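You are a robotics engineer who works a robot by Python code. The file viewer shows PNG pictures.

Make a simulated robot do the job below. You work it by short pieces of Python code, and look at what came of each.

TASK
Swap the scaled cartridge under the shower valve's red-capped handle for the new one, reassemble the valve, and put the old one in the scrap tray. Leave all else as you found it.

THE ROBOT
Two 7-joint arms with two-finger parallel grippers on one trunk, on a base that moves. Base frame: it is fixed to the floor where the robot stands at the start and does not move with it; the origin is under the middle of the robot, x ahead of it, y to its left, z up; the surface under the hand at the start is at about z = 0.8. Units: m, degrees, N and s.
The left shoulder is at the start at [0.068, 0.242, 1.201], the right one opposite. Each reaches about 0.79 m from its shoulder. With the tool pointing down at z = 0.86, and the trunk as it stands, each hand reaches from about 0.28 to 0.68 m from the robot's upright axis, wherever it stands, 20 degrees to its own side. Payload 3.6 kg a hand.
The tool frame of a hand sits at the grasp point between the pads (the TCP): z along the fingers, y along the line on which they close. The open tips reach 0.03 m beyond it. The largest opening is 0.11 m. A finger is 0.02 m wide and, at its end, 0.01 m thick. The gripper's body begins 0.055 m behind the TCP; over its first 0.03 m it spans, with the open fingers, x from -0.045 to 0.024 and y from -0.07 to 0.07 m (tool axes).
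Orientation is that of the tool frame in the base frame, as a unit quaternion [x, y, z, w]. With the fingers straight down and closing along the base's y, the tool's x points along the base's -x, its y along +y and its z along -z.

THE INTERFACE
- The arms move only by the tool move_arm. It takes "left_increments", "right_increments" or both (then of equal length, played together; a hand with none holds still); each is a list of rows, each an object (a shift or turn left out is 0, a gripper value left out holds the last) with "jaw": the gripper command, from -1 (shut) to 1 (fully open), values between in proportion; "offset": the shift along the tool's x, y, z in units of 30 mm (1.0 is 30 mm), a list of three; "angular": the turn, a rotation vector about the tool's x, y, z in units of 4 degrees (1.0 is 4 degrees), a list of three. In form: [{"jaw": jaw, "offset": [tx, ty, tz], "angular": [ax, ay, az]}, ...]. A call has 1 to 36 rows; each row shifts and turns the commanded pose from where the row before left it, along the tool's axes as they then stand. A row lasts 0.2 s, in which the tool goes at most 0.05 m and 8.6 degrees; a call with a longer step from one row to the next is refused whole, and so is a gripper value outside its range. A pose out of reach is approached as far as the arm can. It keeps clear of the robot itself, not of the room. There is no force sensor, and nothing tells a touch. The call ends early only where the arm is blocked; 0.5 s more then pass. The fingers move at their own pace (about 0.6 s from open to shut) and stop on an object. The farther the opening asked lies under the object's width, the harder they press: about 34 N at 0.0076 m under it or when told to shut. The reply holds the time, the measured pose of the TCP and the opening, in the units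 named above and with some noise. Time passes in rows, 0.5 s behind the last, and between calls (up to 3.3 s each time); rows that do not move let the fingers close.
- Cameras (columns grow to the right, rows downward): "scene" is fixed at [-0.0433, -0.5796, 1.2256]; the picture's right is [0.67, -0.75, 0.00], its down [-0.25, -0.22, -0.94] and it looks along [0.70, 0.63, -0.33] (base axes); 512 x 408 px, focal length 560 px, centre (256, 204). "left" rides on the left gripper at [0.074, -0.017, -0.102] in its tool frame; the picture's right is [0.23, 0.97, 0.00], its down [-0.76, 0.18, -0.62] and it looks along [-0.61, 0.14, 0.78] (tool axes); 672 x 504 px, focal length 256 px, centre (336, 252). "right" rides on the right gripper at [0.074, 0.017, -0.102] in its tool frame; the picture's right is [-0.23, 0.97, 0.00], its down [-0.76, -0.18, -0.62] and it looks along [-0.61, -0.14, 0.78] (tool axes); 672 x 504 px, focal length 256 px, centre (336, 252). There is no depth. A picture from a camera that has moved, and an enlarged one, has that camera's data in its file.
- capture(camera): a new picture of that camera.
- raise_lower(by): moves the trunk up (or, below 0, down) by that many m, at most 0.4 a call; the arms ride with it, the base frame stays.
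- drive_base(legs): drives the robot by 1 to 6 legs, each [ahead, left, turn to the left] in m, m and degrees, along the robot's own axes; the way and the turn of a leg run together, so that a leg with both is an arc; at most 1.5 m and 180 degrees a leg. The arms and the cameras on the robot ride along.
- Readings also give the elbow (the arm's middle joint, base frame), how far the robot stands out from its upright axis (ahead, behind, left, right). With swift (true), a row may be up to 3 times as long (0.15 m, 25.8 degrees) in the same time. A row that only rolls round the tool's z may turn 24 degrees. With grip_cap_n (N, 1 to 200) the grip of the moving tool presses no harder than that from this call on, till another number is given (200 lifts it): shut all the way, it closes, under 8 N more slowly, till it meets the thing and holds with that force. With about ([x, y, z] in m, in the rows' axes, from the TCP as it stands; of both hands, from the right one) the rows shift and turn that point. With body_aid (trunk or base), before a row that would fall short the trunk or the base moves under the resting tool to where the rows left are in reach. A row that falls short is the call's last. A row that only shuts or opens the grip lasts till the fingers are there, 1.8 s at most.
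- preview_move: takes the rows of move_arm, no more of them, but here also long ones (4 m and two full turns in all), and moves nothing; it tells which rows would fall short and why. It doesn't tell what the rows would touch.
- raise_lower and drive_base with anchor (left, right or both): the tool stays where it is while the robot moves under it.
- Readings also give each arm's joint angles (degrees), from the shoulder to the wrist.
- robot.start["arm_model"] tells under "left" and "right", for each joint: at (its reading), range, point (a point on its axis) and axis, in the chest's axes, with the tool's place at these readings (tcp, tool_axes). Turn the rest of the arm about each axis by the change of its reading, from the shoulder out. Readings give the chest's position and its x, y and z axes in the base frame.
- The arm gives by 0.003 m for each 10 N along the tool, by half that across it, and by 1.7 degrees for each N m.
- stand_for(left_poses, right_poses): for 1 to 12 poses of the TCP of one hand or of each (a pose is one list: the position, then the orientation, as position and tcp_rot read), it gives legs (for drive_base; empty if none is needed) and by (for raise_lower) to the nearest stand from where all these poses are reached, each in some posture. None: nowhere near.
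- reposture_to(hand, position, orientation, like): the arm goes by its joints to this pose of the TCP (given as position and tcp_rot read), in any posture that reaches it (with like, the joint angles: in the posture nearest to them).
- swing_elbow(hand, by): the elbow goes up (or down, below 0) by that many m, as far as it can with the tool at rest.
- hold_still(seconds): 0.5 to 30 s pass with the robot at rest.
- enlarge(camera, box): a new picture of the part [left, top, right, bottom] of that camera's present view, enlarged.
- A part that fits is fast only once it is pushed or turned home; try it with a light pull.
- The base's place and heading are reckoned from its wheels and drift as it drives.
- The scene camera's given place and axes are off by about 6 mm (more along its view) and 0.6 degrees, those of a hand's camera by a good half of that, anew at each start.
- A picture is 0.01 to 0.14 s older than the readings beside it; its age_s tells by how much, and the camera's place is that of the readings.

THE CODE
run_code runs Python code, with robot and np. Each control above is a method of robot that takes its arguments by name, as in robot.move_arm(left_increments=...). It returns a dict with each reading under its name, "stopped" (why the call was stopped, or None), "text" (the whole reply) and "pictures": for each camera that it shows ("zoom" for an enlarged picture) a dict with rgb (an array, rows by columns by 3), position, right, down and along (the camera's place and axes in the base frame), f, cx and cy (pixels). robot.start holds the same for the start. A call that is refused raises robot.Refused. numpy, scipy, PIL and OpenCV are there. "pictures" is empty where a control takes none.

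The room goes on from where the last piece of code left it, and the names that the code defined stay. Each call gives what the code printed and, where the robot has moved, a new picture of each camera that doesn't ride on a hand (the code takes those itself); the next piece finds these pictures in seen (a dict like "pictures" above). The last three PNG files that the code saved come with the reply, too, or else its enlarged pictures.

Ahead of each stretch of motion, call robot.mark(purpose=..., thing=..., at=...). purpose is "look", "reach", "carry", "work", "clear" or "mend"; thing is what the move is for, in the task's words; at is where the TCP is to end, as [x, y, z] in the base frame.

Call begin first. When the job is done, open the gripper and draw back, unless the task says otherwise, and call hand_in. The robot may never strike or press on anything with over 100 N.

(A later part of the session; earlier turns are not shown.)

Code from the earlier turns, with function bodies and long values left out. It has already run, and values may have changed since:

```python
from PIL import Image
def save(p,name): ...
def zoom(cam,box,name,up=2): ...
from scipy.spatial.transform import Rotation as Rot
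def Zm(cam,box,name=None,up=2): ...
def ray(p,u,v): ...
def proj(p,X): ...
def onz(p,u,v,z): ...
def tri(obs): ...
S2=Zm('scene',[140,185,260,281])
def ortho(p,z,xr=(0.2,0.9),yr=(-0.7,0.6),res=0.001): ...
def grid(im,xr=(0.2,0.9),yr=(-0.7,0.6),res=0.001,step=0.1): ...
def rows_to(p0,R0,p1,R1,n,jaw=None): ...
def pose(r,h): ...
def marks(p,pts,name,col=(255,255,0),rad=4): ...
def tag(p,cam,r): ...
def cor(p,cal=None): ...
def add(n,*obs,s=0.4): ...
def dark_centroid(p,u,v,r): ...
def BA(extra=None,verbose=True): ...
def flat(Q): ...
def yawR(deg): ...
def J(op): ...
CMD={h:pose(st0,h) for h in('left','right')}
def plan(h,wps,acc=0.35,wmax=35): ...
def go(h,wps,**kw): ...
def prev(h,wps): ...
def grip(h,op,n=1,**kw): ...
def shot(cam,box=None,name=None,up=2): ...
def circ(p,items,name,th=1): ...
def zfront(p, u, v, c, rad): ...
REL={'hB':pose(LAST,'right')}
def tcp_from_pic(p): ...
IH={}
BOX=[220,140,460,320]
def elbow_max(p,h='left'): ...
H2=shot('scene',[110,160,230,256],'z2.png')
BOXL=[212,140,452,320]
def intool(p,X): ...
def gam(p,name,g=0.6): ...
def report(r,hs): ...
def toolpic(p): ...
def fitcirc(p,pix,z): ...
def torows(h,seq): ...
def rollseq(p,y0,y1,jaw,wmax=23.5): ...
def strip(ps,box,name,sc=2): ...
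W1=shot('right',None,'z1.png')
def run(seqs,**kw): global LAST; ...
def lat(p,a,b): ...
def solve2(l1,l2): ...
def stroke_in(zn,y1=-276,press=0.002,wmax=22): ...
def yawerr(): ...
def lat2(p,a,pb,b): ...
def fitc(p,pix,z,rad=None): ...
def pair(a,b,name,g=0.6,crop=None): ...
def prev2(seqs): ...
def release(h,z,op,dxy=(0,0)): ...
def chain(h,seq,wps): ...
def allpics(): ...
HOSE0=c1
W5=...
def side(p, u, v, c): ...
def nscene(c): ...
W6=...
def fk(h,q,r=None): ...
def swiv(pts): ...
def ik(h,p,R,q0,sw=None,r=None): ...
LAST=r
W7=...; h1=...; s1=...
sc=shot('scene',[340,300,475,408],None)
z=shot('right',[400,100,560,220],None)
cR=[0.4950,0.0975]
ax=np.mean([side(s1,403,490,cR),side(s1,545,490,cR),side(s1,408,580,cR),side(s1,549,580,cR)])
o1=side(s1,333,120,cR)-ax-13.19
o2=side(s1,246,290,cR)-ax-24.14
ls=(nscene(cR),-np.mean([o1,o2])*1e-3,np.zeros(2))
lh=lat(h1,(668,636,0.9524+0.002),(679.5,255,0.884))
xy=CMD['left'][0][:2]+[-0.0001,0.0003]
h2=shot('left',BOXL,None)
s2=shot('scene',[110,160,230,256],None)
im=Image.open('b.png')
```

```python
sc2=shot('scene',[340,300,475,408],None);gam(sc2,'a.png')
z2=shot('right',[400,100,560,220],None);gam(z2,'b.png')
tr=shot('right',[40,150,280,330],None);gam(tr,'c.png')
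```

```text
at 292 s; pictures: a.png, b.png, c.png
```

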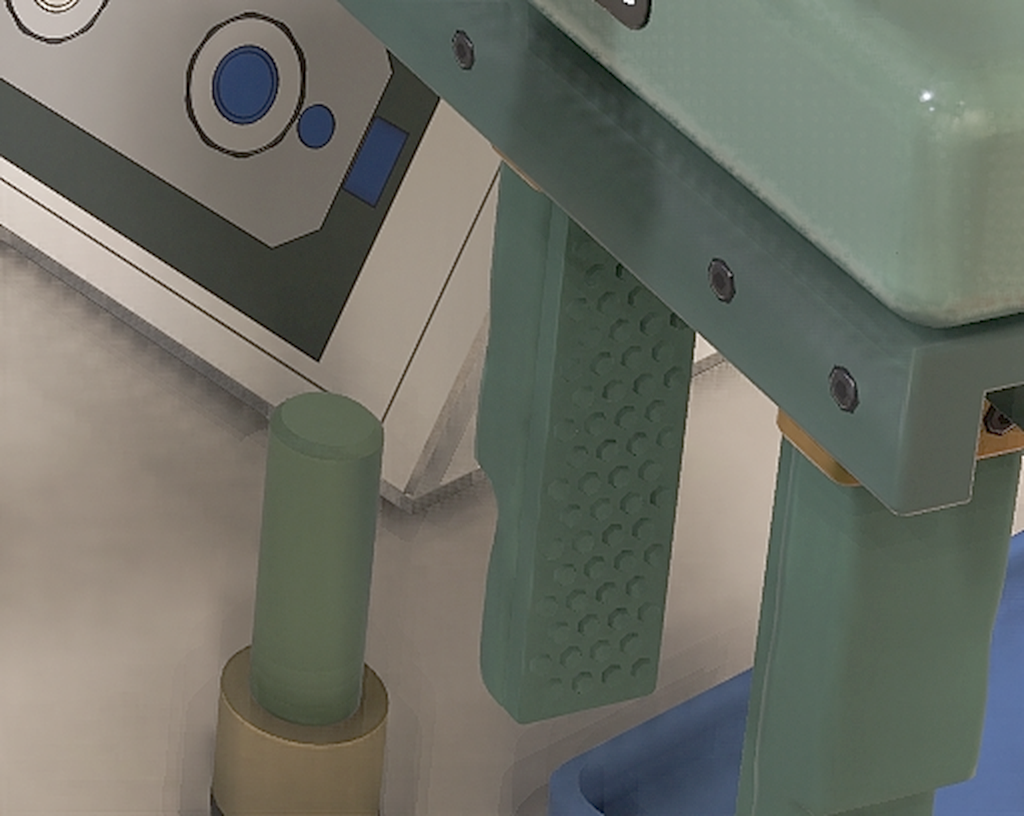

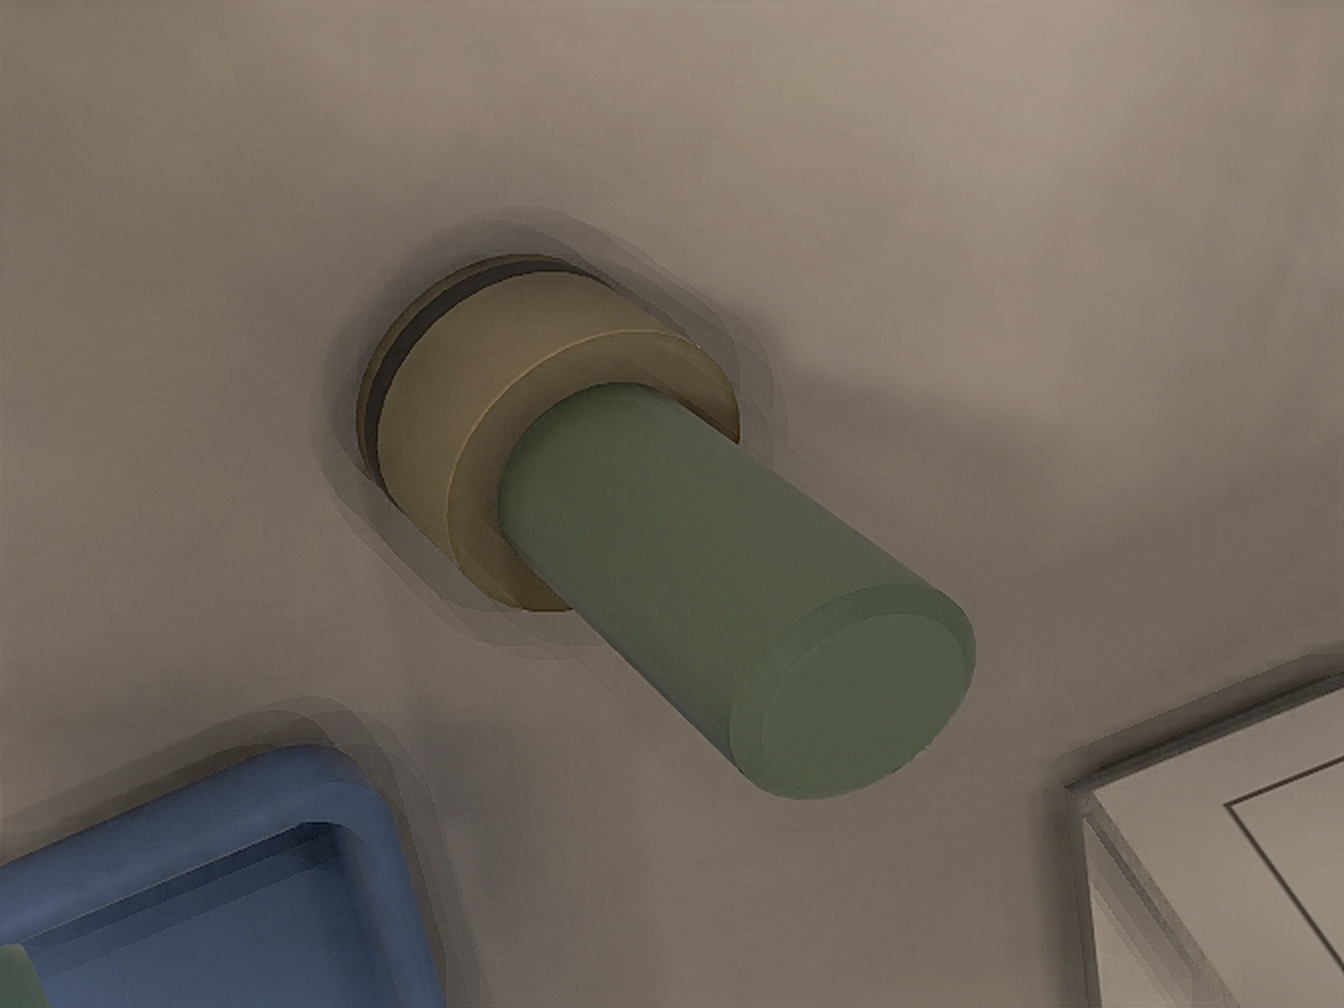

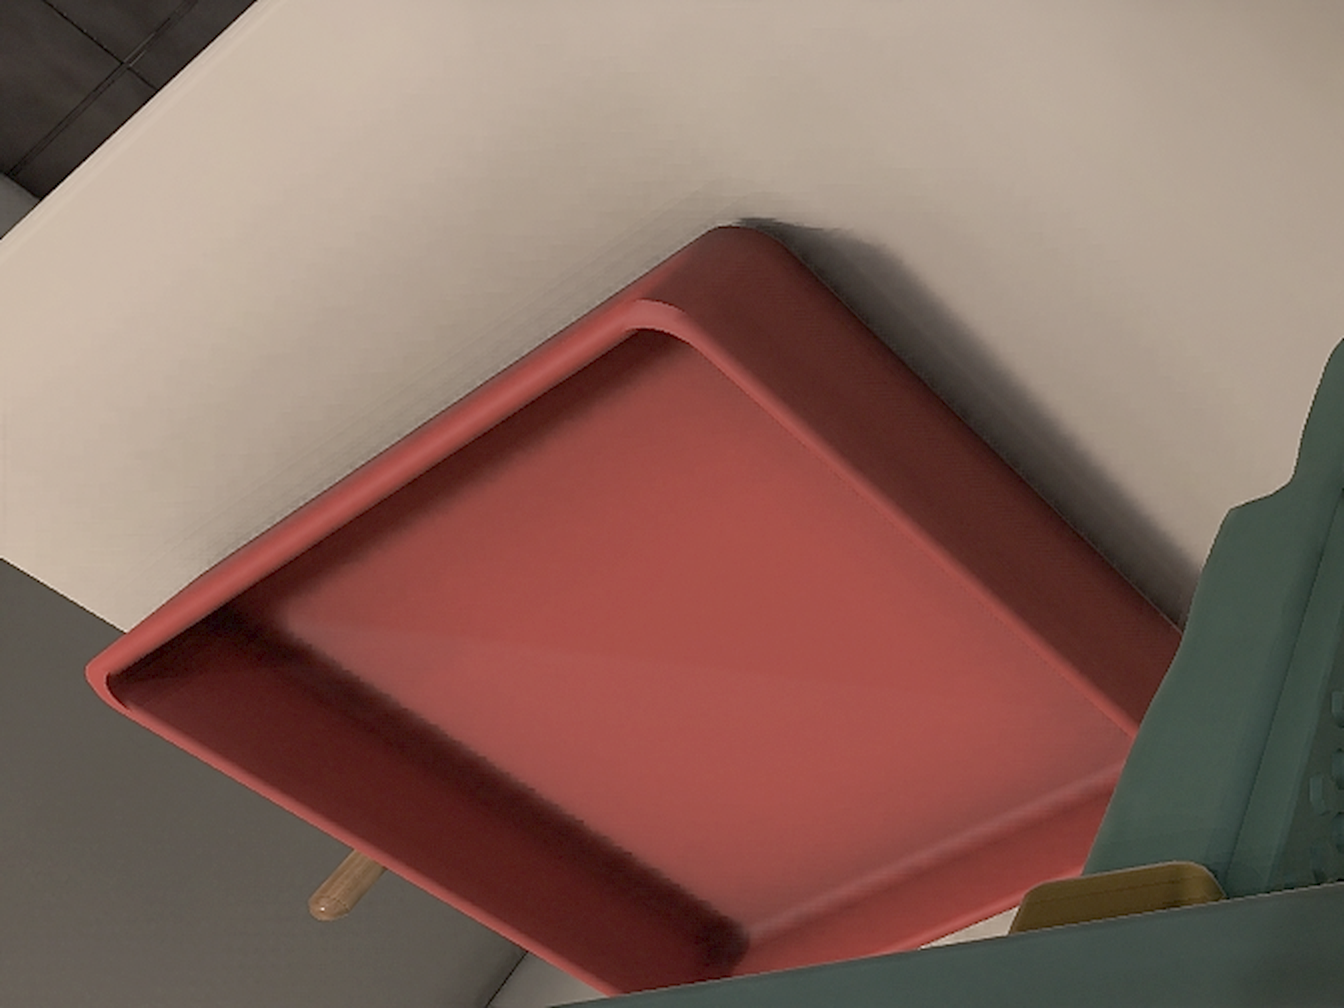

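```python
OLD,e=tri([(cor(sc2),328,420),(cor(z2),863,700)]);print(OLD,e, onz(cor(z2),863,700,0.871),onz(cor(sc2),328,420,0.871))
q=cor(tr);b=onz(q,735,226,0.8);print('base corner',b)
for z in (0.82,0.825,0.83,0.835): print(z,onz(q,650,300,z),onz(q,87,675,z))
print('floor',onz(q,235,615,0.803),onz(q,745,945,0.803),onz(q,1118,770,0.803))
gam(W1,'a.png')
```

```text
[ 0.4256 -0.3469  0.8668] [0.2, 0.2] [ 0.4221 -0.3475  0.871 ] [ 0.4203 -0.3498  0.871 ]
base corner [ 0.2816 -0.5514  0.8   ]
0.82 [ 0.2809 -0.5558  0.82  ] [ 0.2423 -0.7082  0.82  ]
0.825 [ 0.2816 -0.5511  0.825 ] [ 0.2441 -0.6995  0.825 ]
0.83 [ 0.2824 -0.5464  0.83  ] [ 0.2459 -0.6909  0.83  ]
0.835 [ 0.2832 -0.5417  0.835 ] [ 0.2476 -0.6823  0.835 ]
floor [ 0.252  -0.6981  0.803 ] [ 0.3662 -0.7274  0.803 ] [ 0.3932 -0.6112  0.803 ]
at 292 s; pictures: a.png
```

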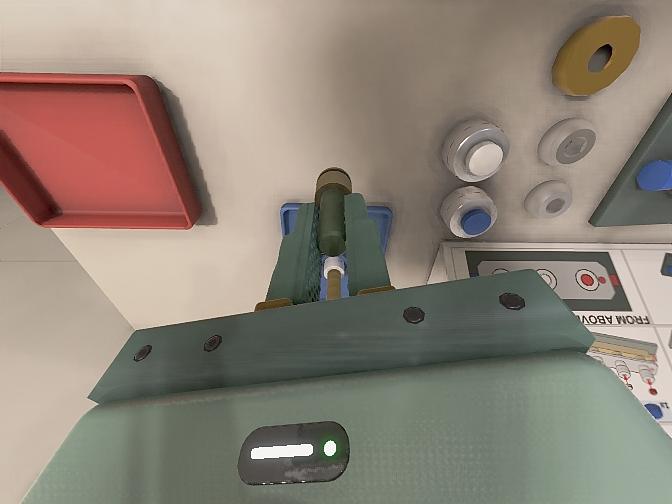

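```python
robot.mark(purpose='reach',thing='old scaled cartridge',at=[0.4225,-0.348,0.870])
sl=chain('left',release('left',0.9315,0.064),[dict(p=[*CMD['left'][0][:2],0.985],v=0.1)])
po=np.array([0.4245,-0.3492,0.869])
sr=plan('right',[dict(p=[*po[:2],0.918],v=0.12,b=0.01),dict(p=po,v=0.05)])
if 'every row is in reach' in prev2({'left':sl,'right':sr}):
    run({'left':sl,'right':sr})
    r1=shot('right',BOX,None);pair(IH['old'],r1,'a.png',crop=[300,100,1050,850])
    L1=shot('left',None,None);gam(L1,'b.png')
```

```text
every row is in reach
t 294.4 left at [0.4906 0.0967 0.9845] err mm [-1.6 -0.8 -0.5] rot err [0.11 0.   0.  ] open 0.064 elbow [0.3521, 0.3379, 1.1069] out [0.548, 0.271, 0.411, 0.586] chest z 1.2029
t 294.4 right at [ 0.423  -0.3473  0.8706] err mm [-1.5  1.9  1.6] rot err [-0.25 -0.05 -0.16] open 0.0401 elbow [0.2231, -0.5119, 1.1917] out [0.548, 0.271, 0.411, 0.586] chest z 1.2029
   chest [0.049, -0.0004, 1.2029] roll 0.0001
   q [[76.5, 23.1, -66.1, 95.4, 121.7, -135.0, 115.9], [99.6, 64.6, -119.5, 109.4, -120.3, 75.3, -124.1]]
at 294 s; pictures: scene, a.png, b.png
```

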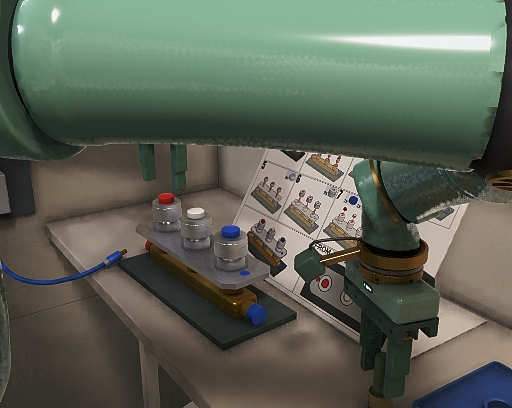

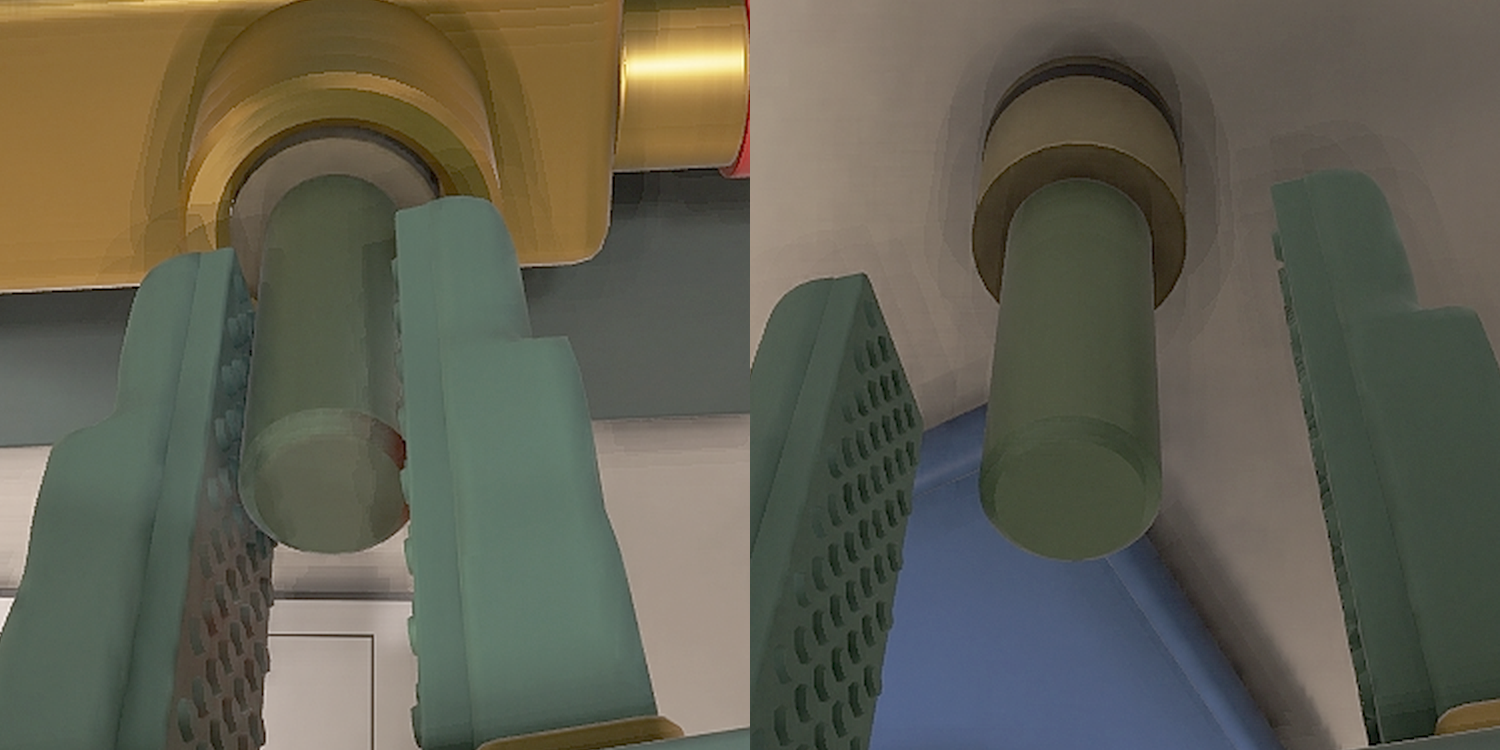

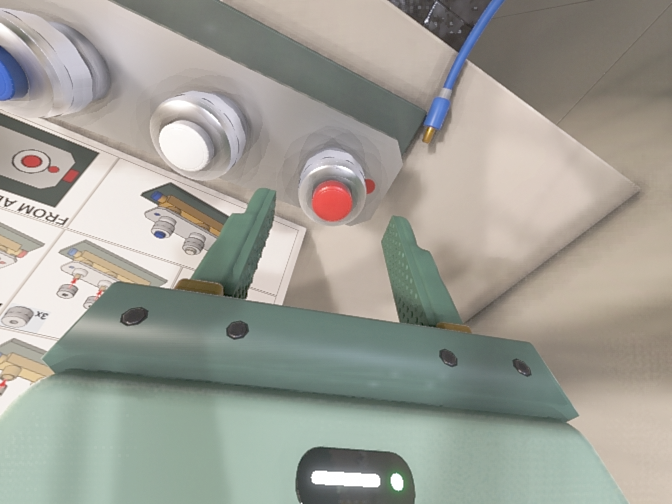

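```python
grip('right',0.0)
x,y=CMD['right'][0][:2]
pt=np.array([0.334,-0.636,0.8735])
w=[dict(p=[x,y,0.925],v=0.1,b=0.025),dict(p=[*pt[:2],0.925],R=yawR(-60),v=0.2,b=0.02),dict(p=[*pt[:2],0.882],v=0.08),dict(p=pt,v=0.03)]
s=plan('right',w)
for a in s: print(a[0].round(3))
if 'every row is in reach' in prev2({'right':s}):
    robot.mark(purpose='carry',thing='old scaled cartridge',at=list(pt))
    run({'right':s})
    r1=shot('right',None,None);gam(r1,'a.png')
    r2=shot('right',BOX,None);gam(r2,'b.png')
```

```text
t 295.1 right at [ 0.4225 -0.3476  0.8705] err mm [-2.   1.6  1.5] rot err [-0.22  0.06 -0.27] open 0.0154 elbow [0.2271, -0.5119, 1.1903] out [0.548, 0.271, 0.411, 0.587] chest z 1.2029
   chest [0.049, -0.0004, 1.2029] roll 0.0002
   q [[99.6, 64.7, -119.5, 109.5, -120.3, 75.3, -124.1]]
[ 0.424 -0.349  0.876]
[ 0.424 -0.349  0.894]
[ 0.424 -0.352  0.913]
[ 0.418 -0.369  0.925]
[ 0.408 -0.403  0.925]
[ 0.396 -0.44   0.925]
[ 0.384 -0.478  0.925]
[ 0.372 -0.516  0.925]
[ 0.36  -0.553  0.925]
[ 0.348 -0.591  0.925]
[ 0.339 -0.62   0.925]
[ 0.335 -0.634  0.915]
[ 0.334 -0.636  0.9  ]
[ 0.334 -0.636  0.885]
[ 0.334 -0.636  0.878]
[ 0.334 -0.636  0.874]
every row is in reach
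t 298.5 right at [ 0.3291 -0.6344  0.8757] err mm [-4.9  1.6  2.2] rot err [-0.16 -0.04 -0.41] open 0.0154 elbow [0.0762, -0.5564, 1.182] out [0.548, 0.271, 0.412, 0.693] chest z 1.2011
   chest [0.0489, -0.0007, 1.2011] roll -0.0001
   q [[103.0, 93.4, -119.9, 82.9, -109.0, 77.2, -152.4]]
at 298 s; pictures: scene, a.png, b.png
```

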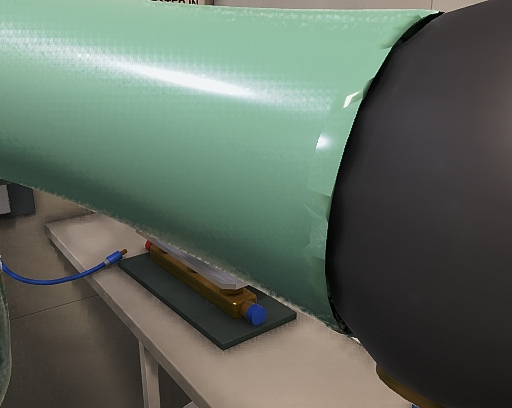

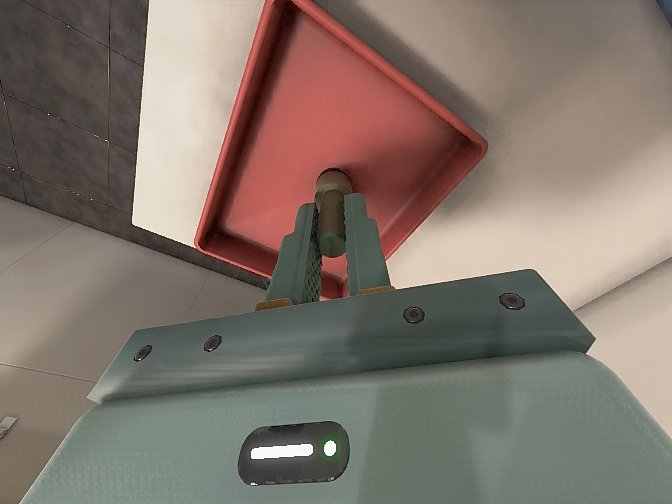

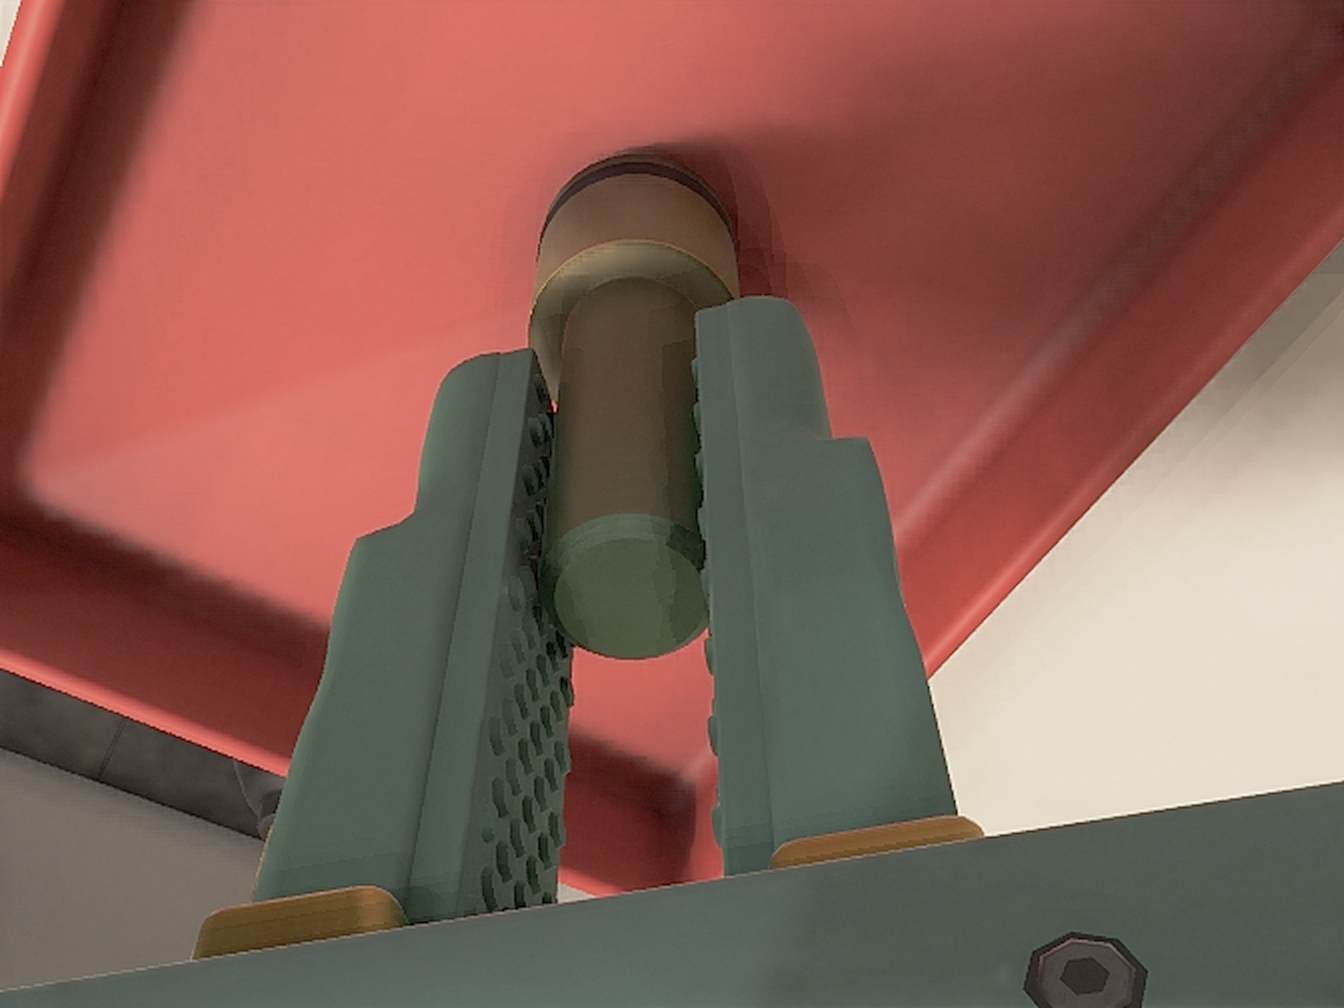

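```python
robot.mark(purpose='clear',thing='old scaled cartridge',at=[0.334,-0.636,0.93])
p=CMD['right'][0].copy();R=CMD['right'][1]
s=chain('right',[(p,R,J(0.02)),(p,R,J(0.04)),(p,R,J(0.05))],[dict(p=[*p[:2],0.94],v=0.08)])
run({'right':s})
TR1=shot('right',None,None);gam(TR1,'a.png')
q=cor(r1);print(onz(q,0,195,0),onz(q,195,265,0))
w=[dict(p=[0.27,-0.50,0.99],R=yawR(-150),v=0.2)]
s=plan('right',w,wmax=40);print(len(s));prev2({'right':s})
```

```text
t 301.1 right at [ 0.3309 -0.6314  0.9432] err mm [-3.1  4.6  3.2] rot err [-0.26  0.02 -0.41] open 0.0499 elbow [0.0523, -0.5559, 1.1857] out [0.548, 0.271, 0.411, 0.691] chest z 1.201
   chest [0.0491, -0.0009, 1.201] roll 0.0002
   q [[104.8, 97.6, -107.7, 87.6, -119.2, 94.7, -157.9]]
[-0.89  -1.416 -0.   ] [-0.1342 -1.5972  0.    ]
15
every row is in reach
at 301 s; pictures: scene, a.png
```

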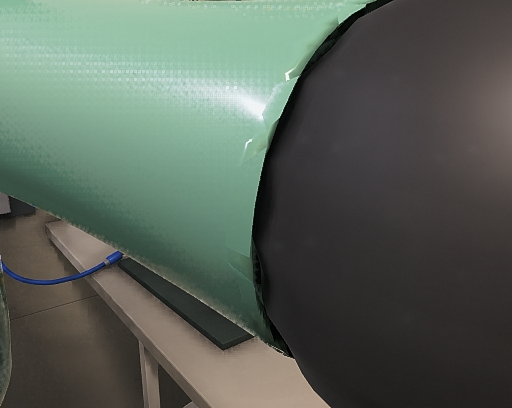

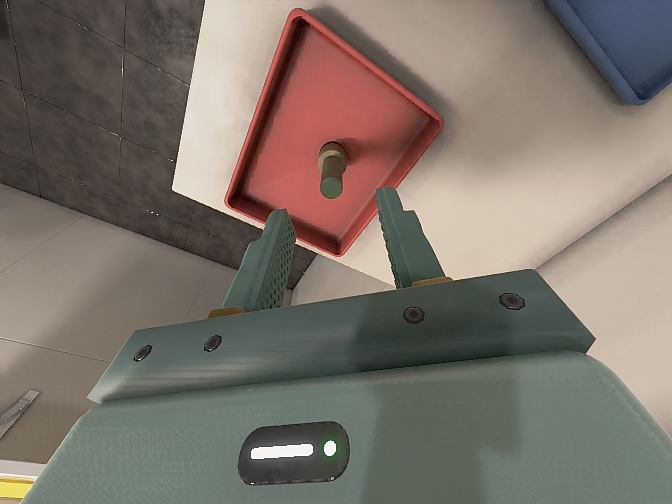

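```python
w=[dict(p=[0.29,-0.42,1.0],R=yawR(-150),v=0.2)]
s=plan('right',w,wmax=40)
if 'every row is in reach' in prev2({'right':s}):
    robot.mark(purpose='look',thing='floor beside the base, for putting back the blue hose',at=[0.29,-0.42,1.0])
    run({'right':s})
    FL=shot('right',None,None)
    im=np.asarray(FL['rgb']).astype(float);Image.fromarray((255*(im/255)**0.6).astype(np.uint8)).resize((1344,1008),Image.LANCZOS).save('a.png')
    L2=shot('left',[392,0,532,160],None);gam(L2,'b.png')
    S5=shot('scene',[140,185,260,281],None);pair(S2,S5,'c.png',crop=[80,40,950,800])
```

```text
every row is in reach
t 304.3 right at [ 0.2858 -0.4173  1.0022] err mm [-4.2  2.7  2.2] rot err [-0.33 -0.09 -0.2 ] open 0.0499 elbow [0.0293, -0.5554, 1.1708] out [0.549, 0.271, 0.411, 0.619] chest z 1.1966
   chest [0.0497, -0.001, 1.1966] roll 0.0001
   q [[117.6, 103.5, -107.5, 136.6, -130.8, 116.0, -34.7]]
at 304 s; pictures: scene, a.png, b.png, c.png
```

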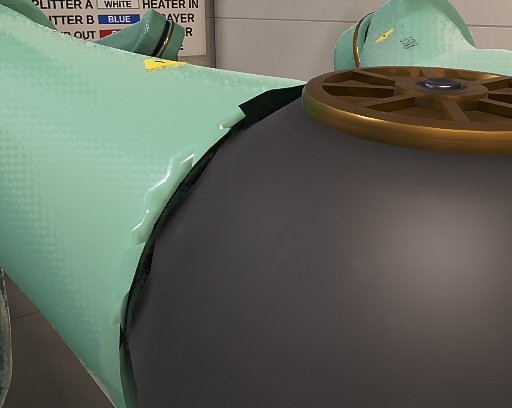

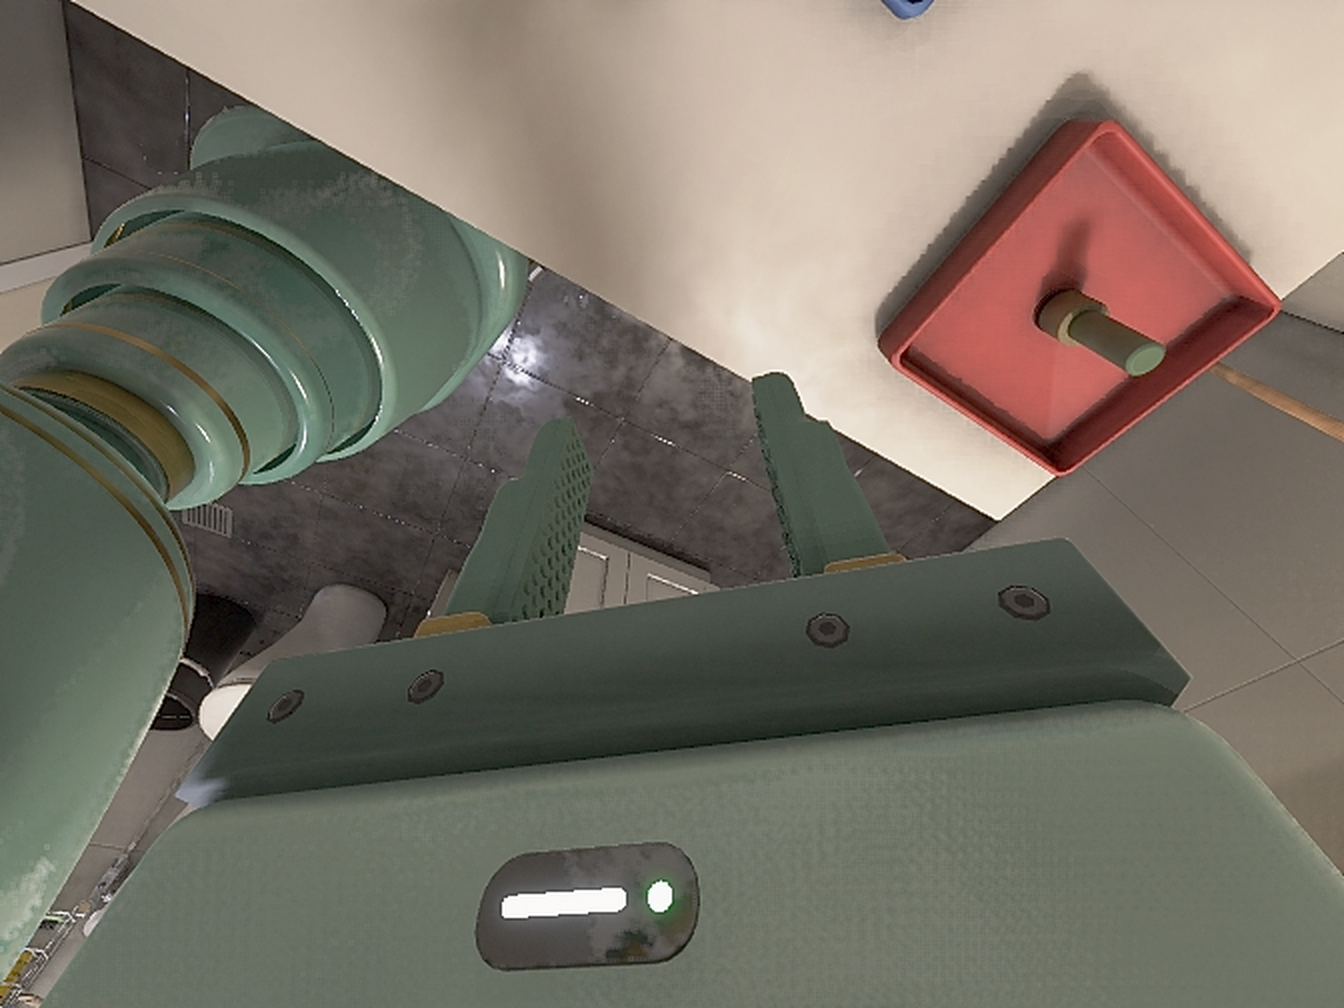

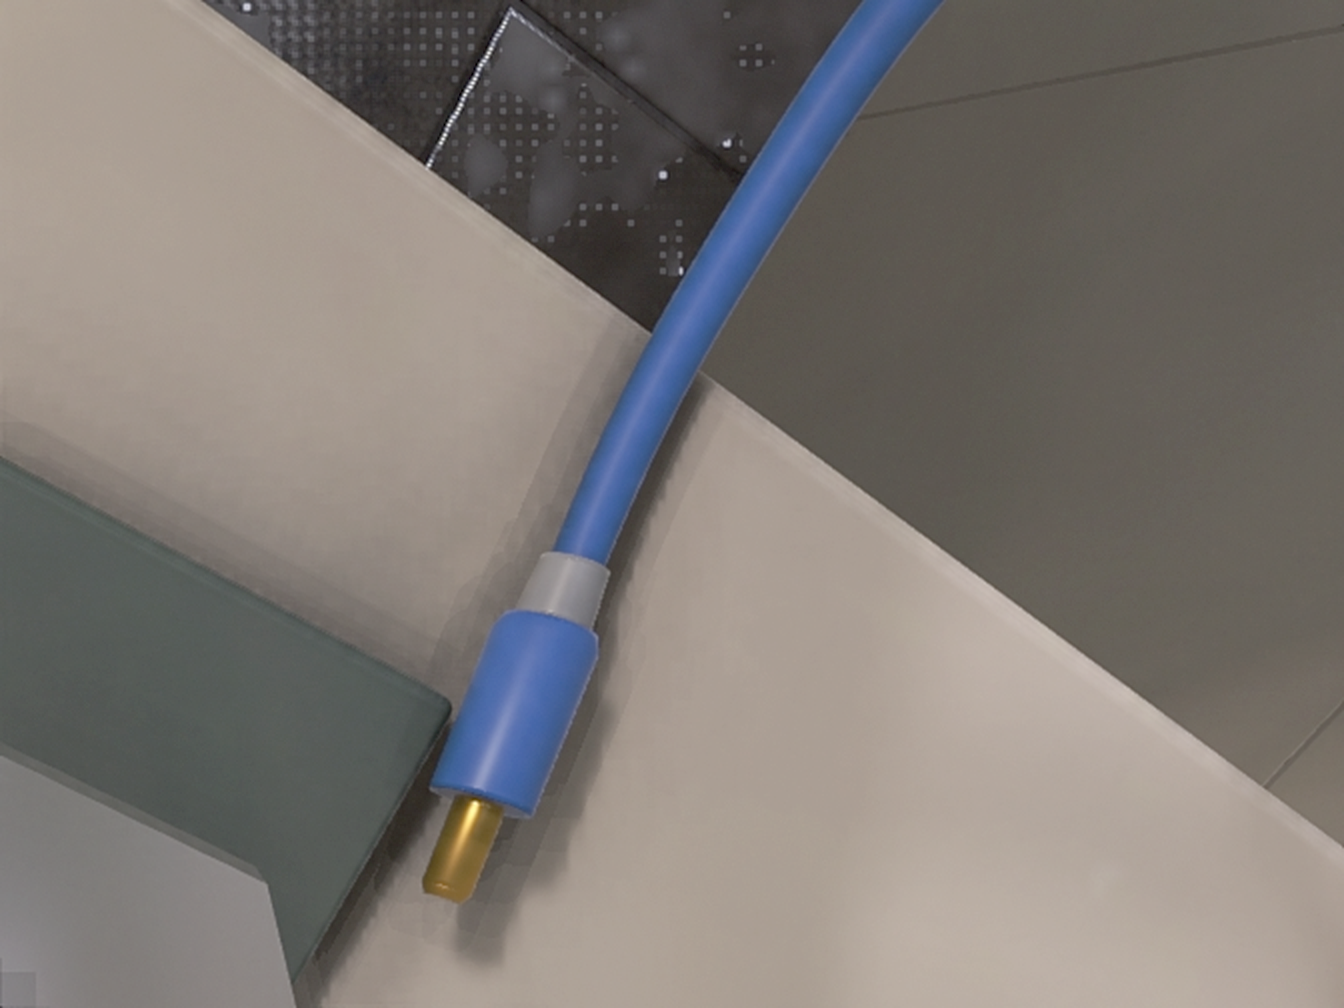

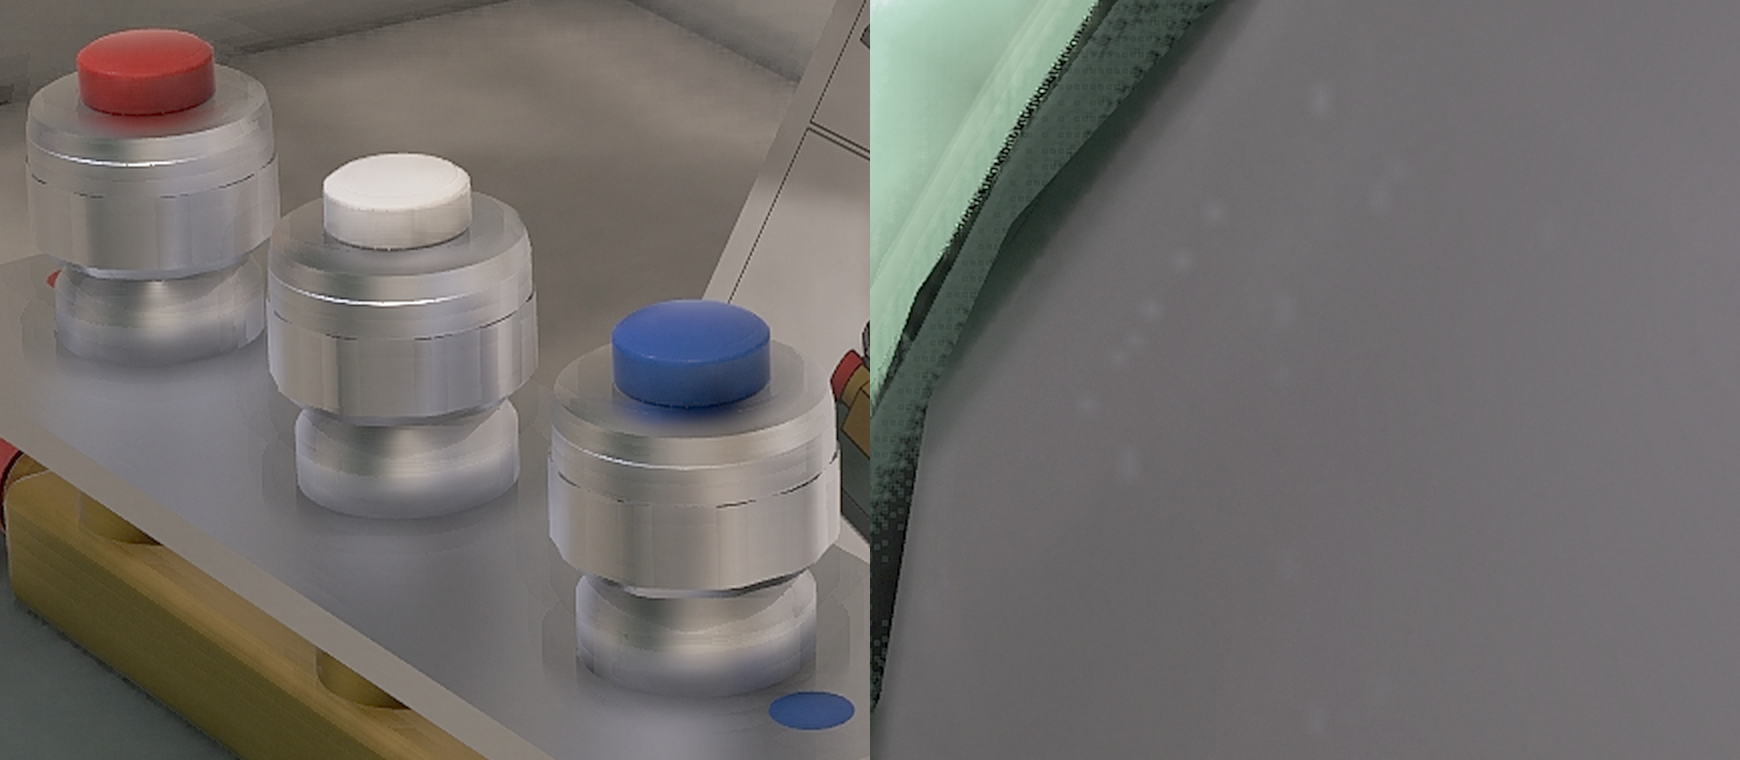

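```python
q=cor(FL)
for n,(u,v) in dict(cab1=(590,520),cab2=(710,570),toilet=(350,587),bin=(220,595),wall1=(66,0),wall2=(92,245),wheel=(520,270),wheelL=(235,108),drain=(210,520)).items(): print(n,onz(q,u/2,v/2,0).round(2))
print('table edge',onz(q,33,0,0.8),onz(q,499,260,0.8))
a=cor(HOSE0);b=cor(L2)
for n,(pa,pb) in dict(tip=((573,502),(447,893)),front=((545,519),(483,803)),back=((493,548),(555,622)),collar=((476,560),(577,560))).items(): print(n,tri([(a,*pa),(b,*pb)]))
LG=shot('scene',[30,0,230,80],None);gam(LG,'a.png')
z=shot('right',[0,0,160,180],None);gam(z,'b.png')
```

```text
cab1 [-0.61 -0.45  0.  ]
cab2 [-0.7  -0.84  0.  ]
toilet [-1.09  0.22  0.  ]
bin [-1.25  0.62  0.  ]
wall1 [0.2  0.52 0.  ]
wall2 [-0.18  0.62  0.  ]
wheel [ 0.01 -0.19  0.  ]
wheelL [0.13 0.3  0.  ]
drain [-0.91  0.57  0.  ]
table edge [ 0.3143 -0.1451  0.8   ] [ 0.1822 -0.7144  0.8   ]
tip (array([0.4656, 0.1844, 0.8196]), [1.2, 1.2])
front (array([0.4529, 0.1852, 0.8165]), [1.2, 1.2])
back (array([0.429 , 0.1858, 0.8125]), [1.3, 1.3])
collar (array([0.4214, 0.1861, 0.8102]), [1.3, 1.3])
at 304 s; pictures: a.png, b.png
```

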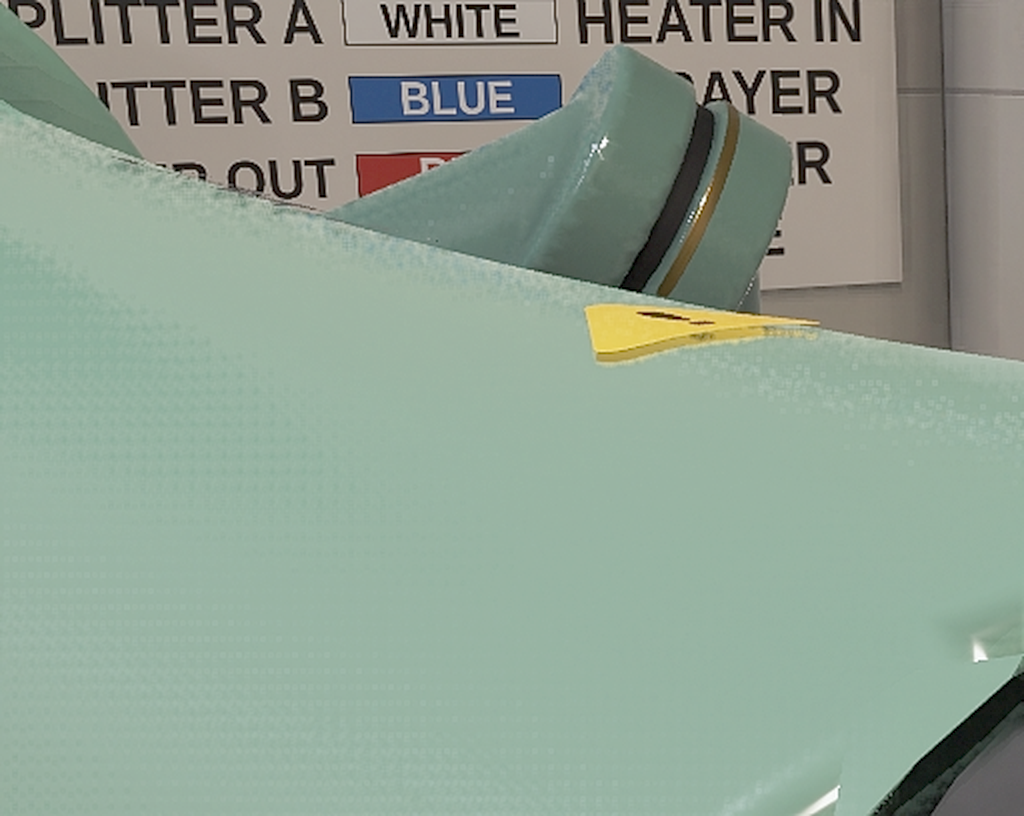

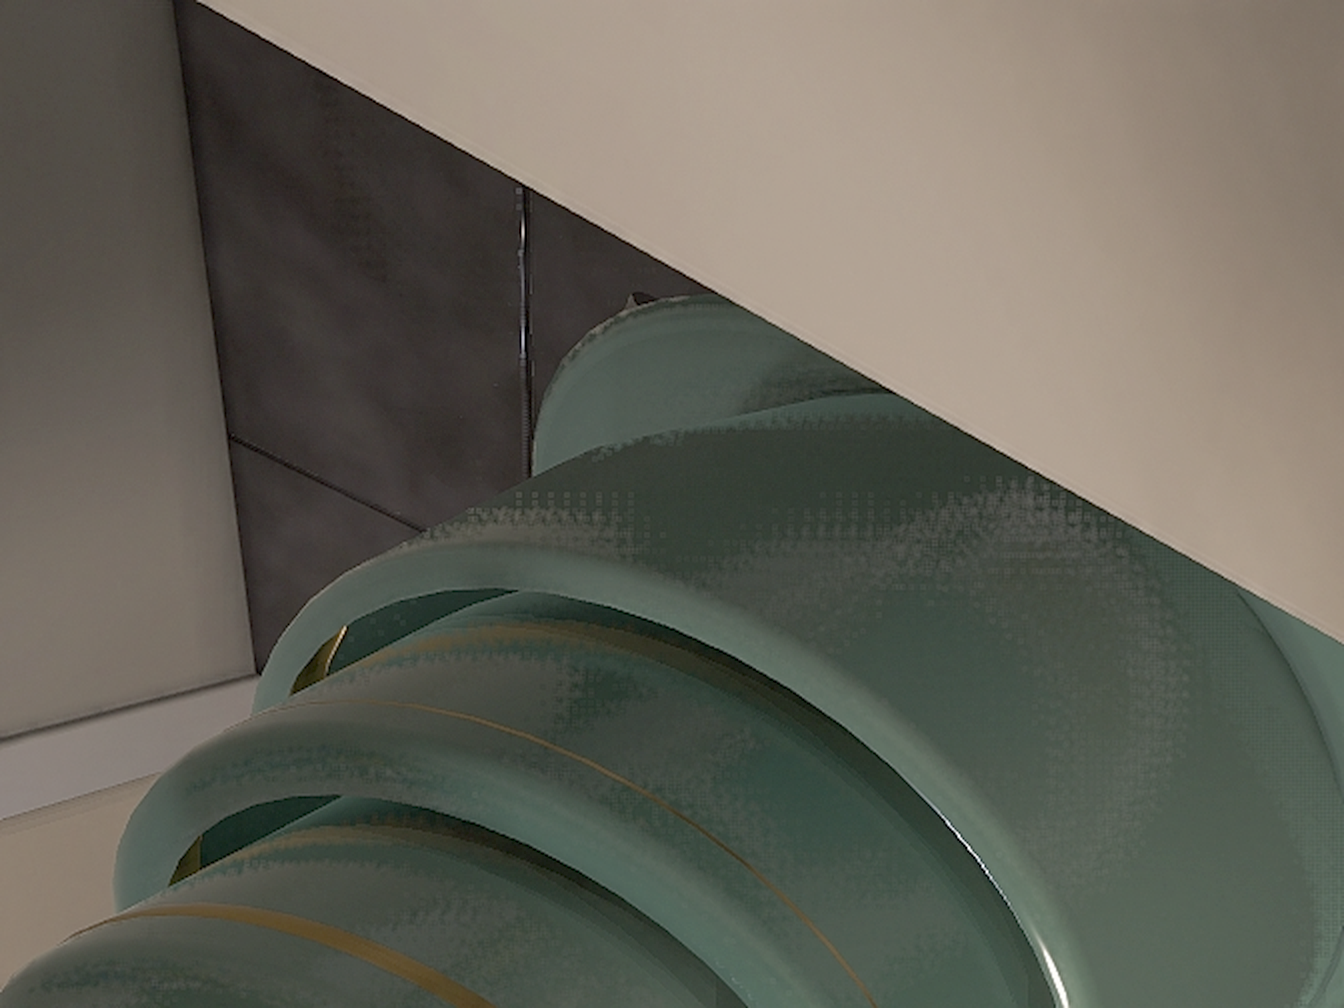

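```python
def Rzx(z,x):
    z=np.array(z,float);z/=np.linalg.norm(z);x=np.array(x,float);x=x-z*(x@z);x/=np.linalg.norm(x)
    return Rot.from_matrix(np.stack([x,np.cross(z,x),z],1))
Rl=Rzx([0,0.94,-0.34],[1,0,0])
for P_ in ([0.30,-0.10,0.98],[0.30,-0.05,0.98]):
    w=[dict(p=P_,R=Rl,v=0.2)]
    s=plan('right',w,wmax=38);print(len(s));prev2({'right':s})
    for sw in(-50,-70,-90):
        q,e=ik('right',np.array(P_),Rl,LAST['right_joint angles'],sw);print(sw,q.round(0),round(e,2),fk('right',q)[2][3].round(3))
print(swiv(fk('right',LAST['right_joint angles'])[2]))
```

```text
13
every row is in reach
-50 [   5.   43.  -16.  136. -105.   73.   19.] 0.0 [ 0.083 -0.452  0.961]
-70 [ 17.  60. -34. 136. -89.  50.  22.] 0.0 [ 0.119 -0.504  1.029]
-90 [ 52.  71. -76. 136. -67.  29.  15.] 0.0 [ 0.165 -0.527  1.105]
13
every row is in reach
-50 [  16.   43.  -32.  137. -111.   62.   31.] 0.0 [ 0.126 -0.444  0.961]
-70 [ 35.  56. -56. 137. -99.  40.  39.] 0.0 [ 0.172 -0.488  1.029]
-90 [ 69.  61. -94. 137. -83.  17.  40.] 0.0 [ 0.222 -0.501  1.105]
-85.22326763122751
at 304 s; pictures: scene
```

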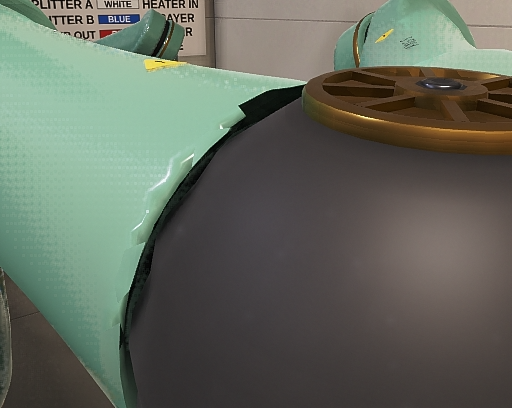

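```python
w=[dict(p=[0.30,-0.08,0.97],R=Rl,v=0.2)]
s=plan('right',w,wmax=38)
if 'every row is in reach' in prev2({'right':s}):
    robot.mark(purpose='look',thing='wall panel of the blue hose',at=[0.30,-0.08,0.97])
    run({'right':s})
    WP=shot('right',None,None)
    def big(p,name,rot=0,g=0.6,k=2):
        im=np.asarray(p['rgb']).astype(float);im=Image.fromarray((255*(im/255)**g).astype(np.uint8));im.resize((im.width*k,im.height*k),Image.LANCZOS).rotate(rot,expand=True).save(name)
    big(WP,'a.png')
```

```text
every row is in reach
t 307.3 right at [ 0.2986 -0.0778  0.9705] err mm [-1.4  2.2  0.5] rot err [ 0.09  0.2  -0.28] open 0.0499 elbow [0.2109, -0.5112, 1.14] out [0.548, 0.271, 0.41, 0.578] chest z 1.2042
   chest [0.0482, -0.0003, 1.2042] roll -0.0001
   q [[76.8, 64.8, -107.5, 134.8, -47.1, 14.2, 2.8]]
at 307 s; pictures: scene, a.png
```

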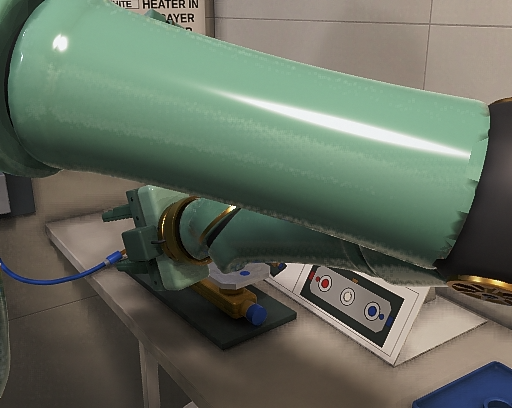

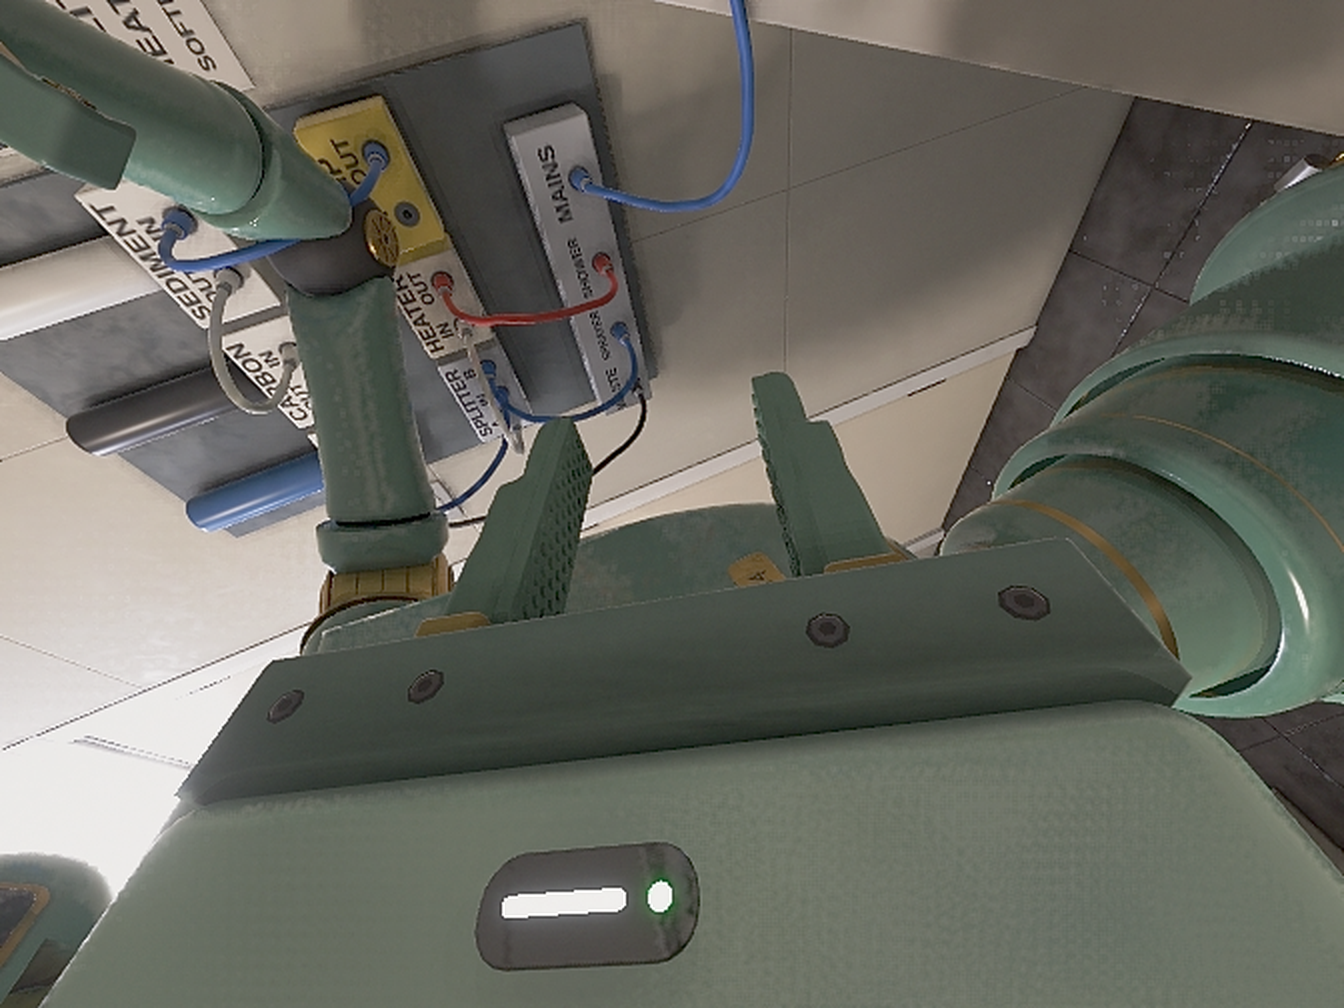

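```python
WZ1=shot('right',[120,30,340,195],None);big(WZ1,'a.png',rot=-90,k=1)
WZ2=shot('right',[140,130,340,280],None);big(WZ2,'b.png',rot=-90,k=1)
WZ3=shot('right',[0,60,220,280],None);big(WZ3,'c.png',rot=-90,k=1)
```

```text
at 307 s; pictures: a.png, b.png, c.png
```

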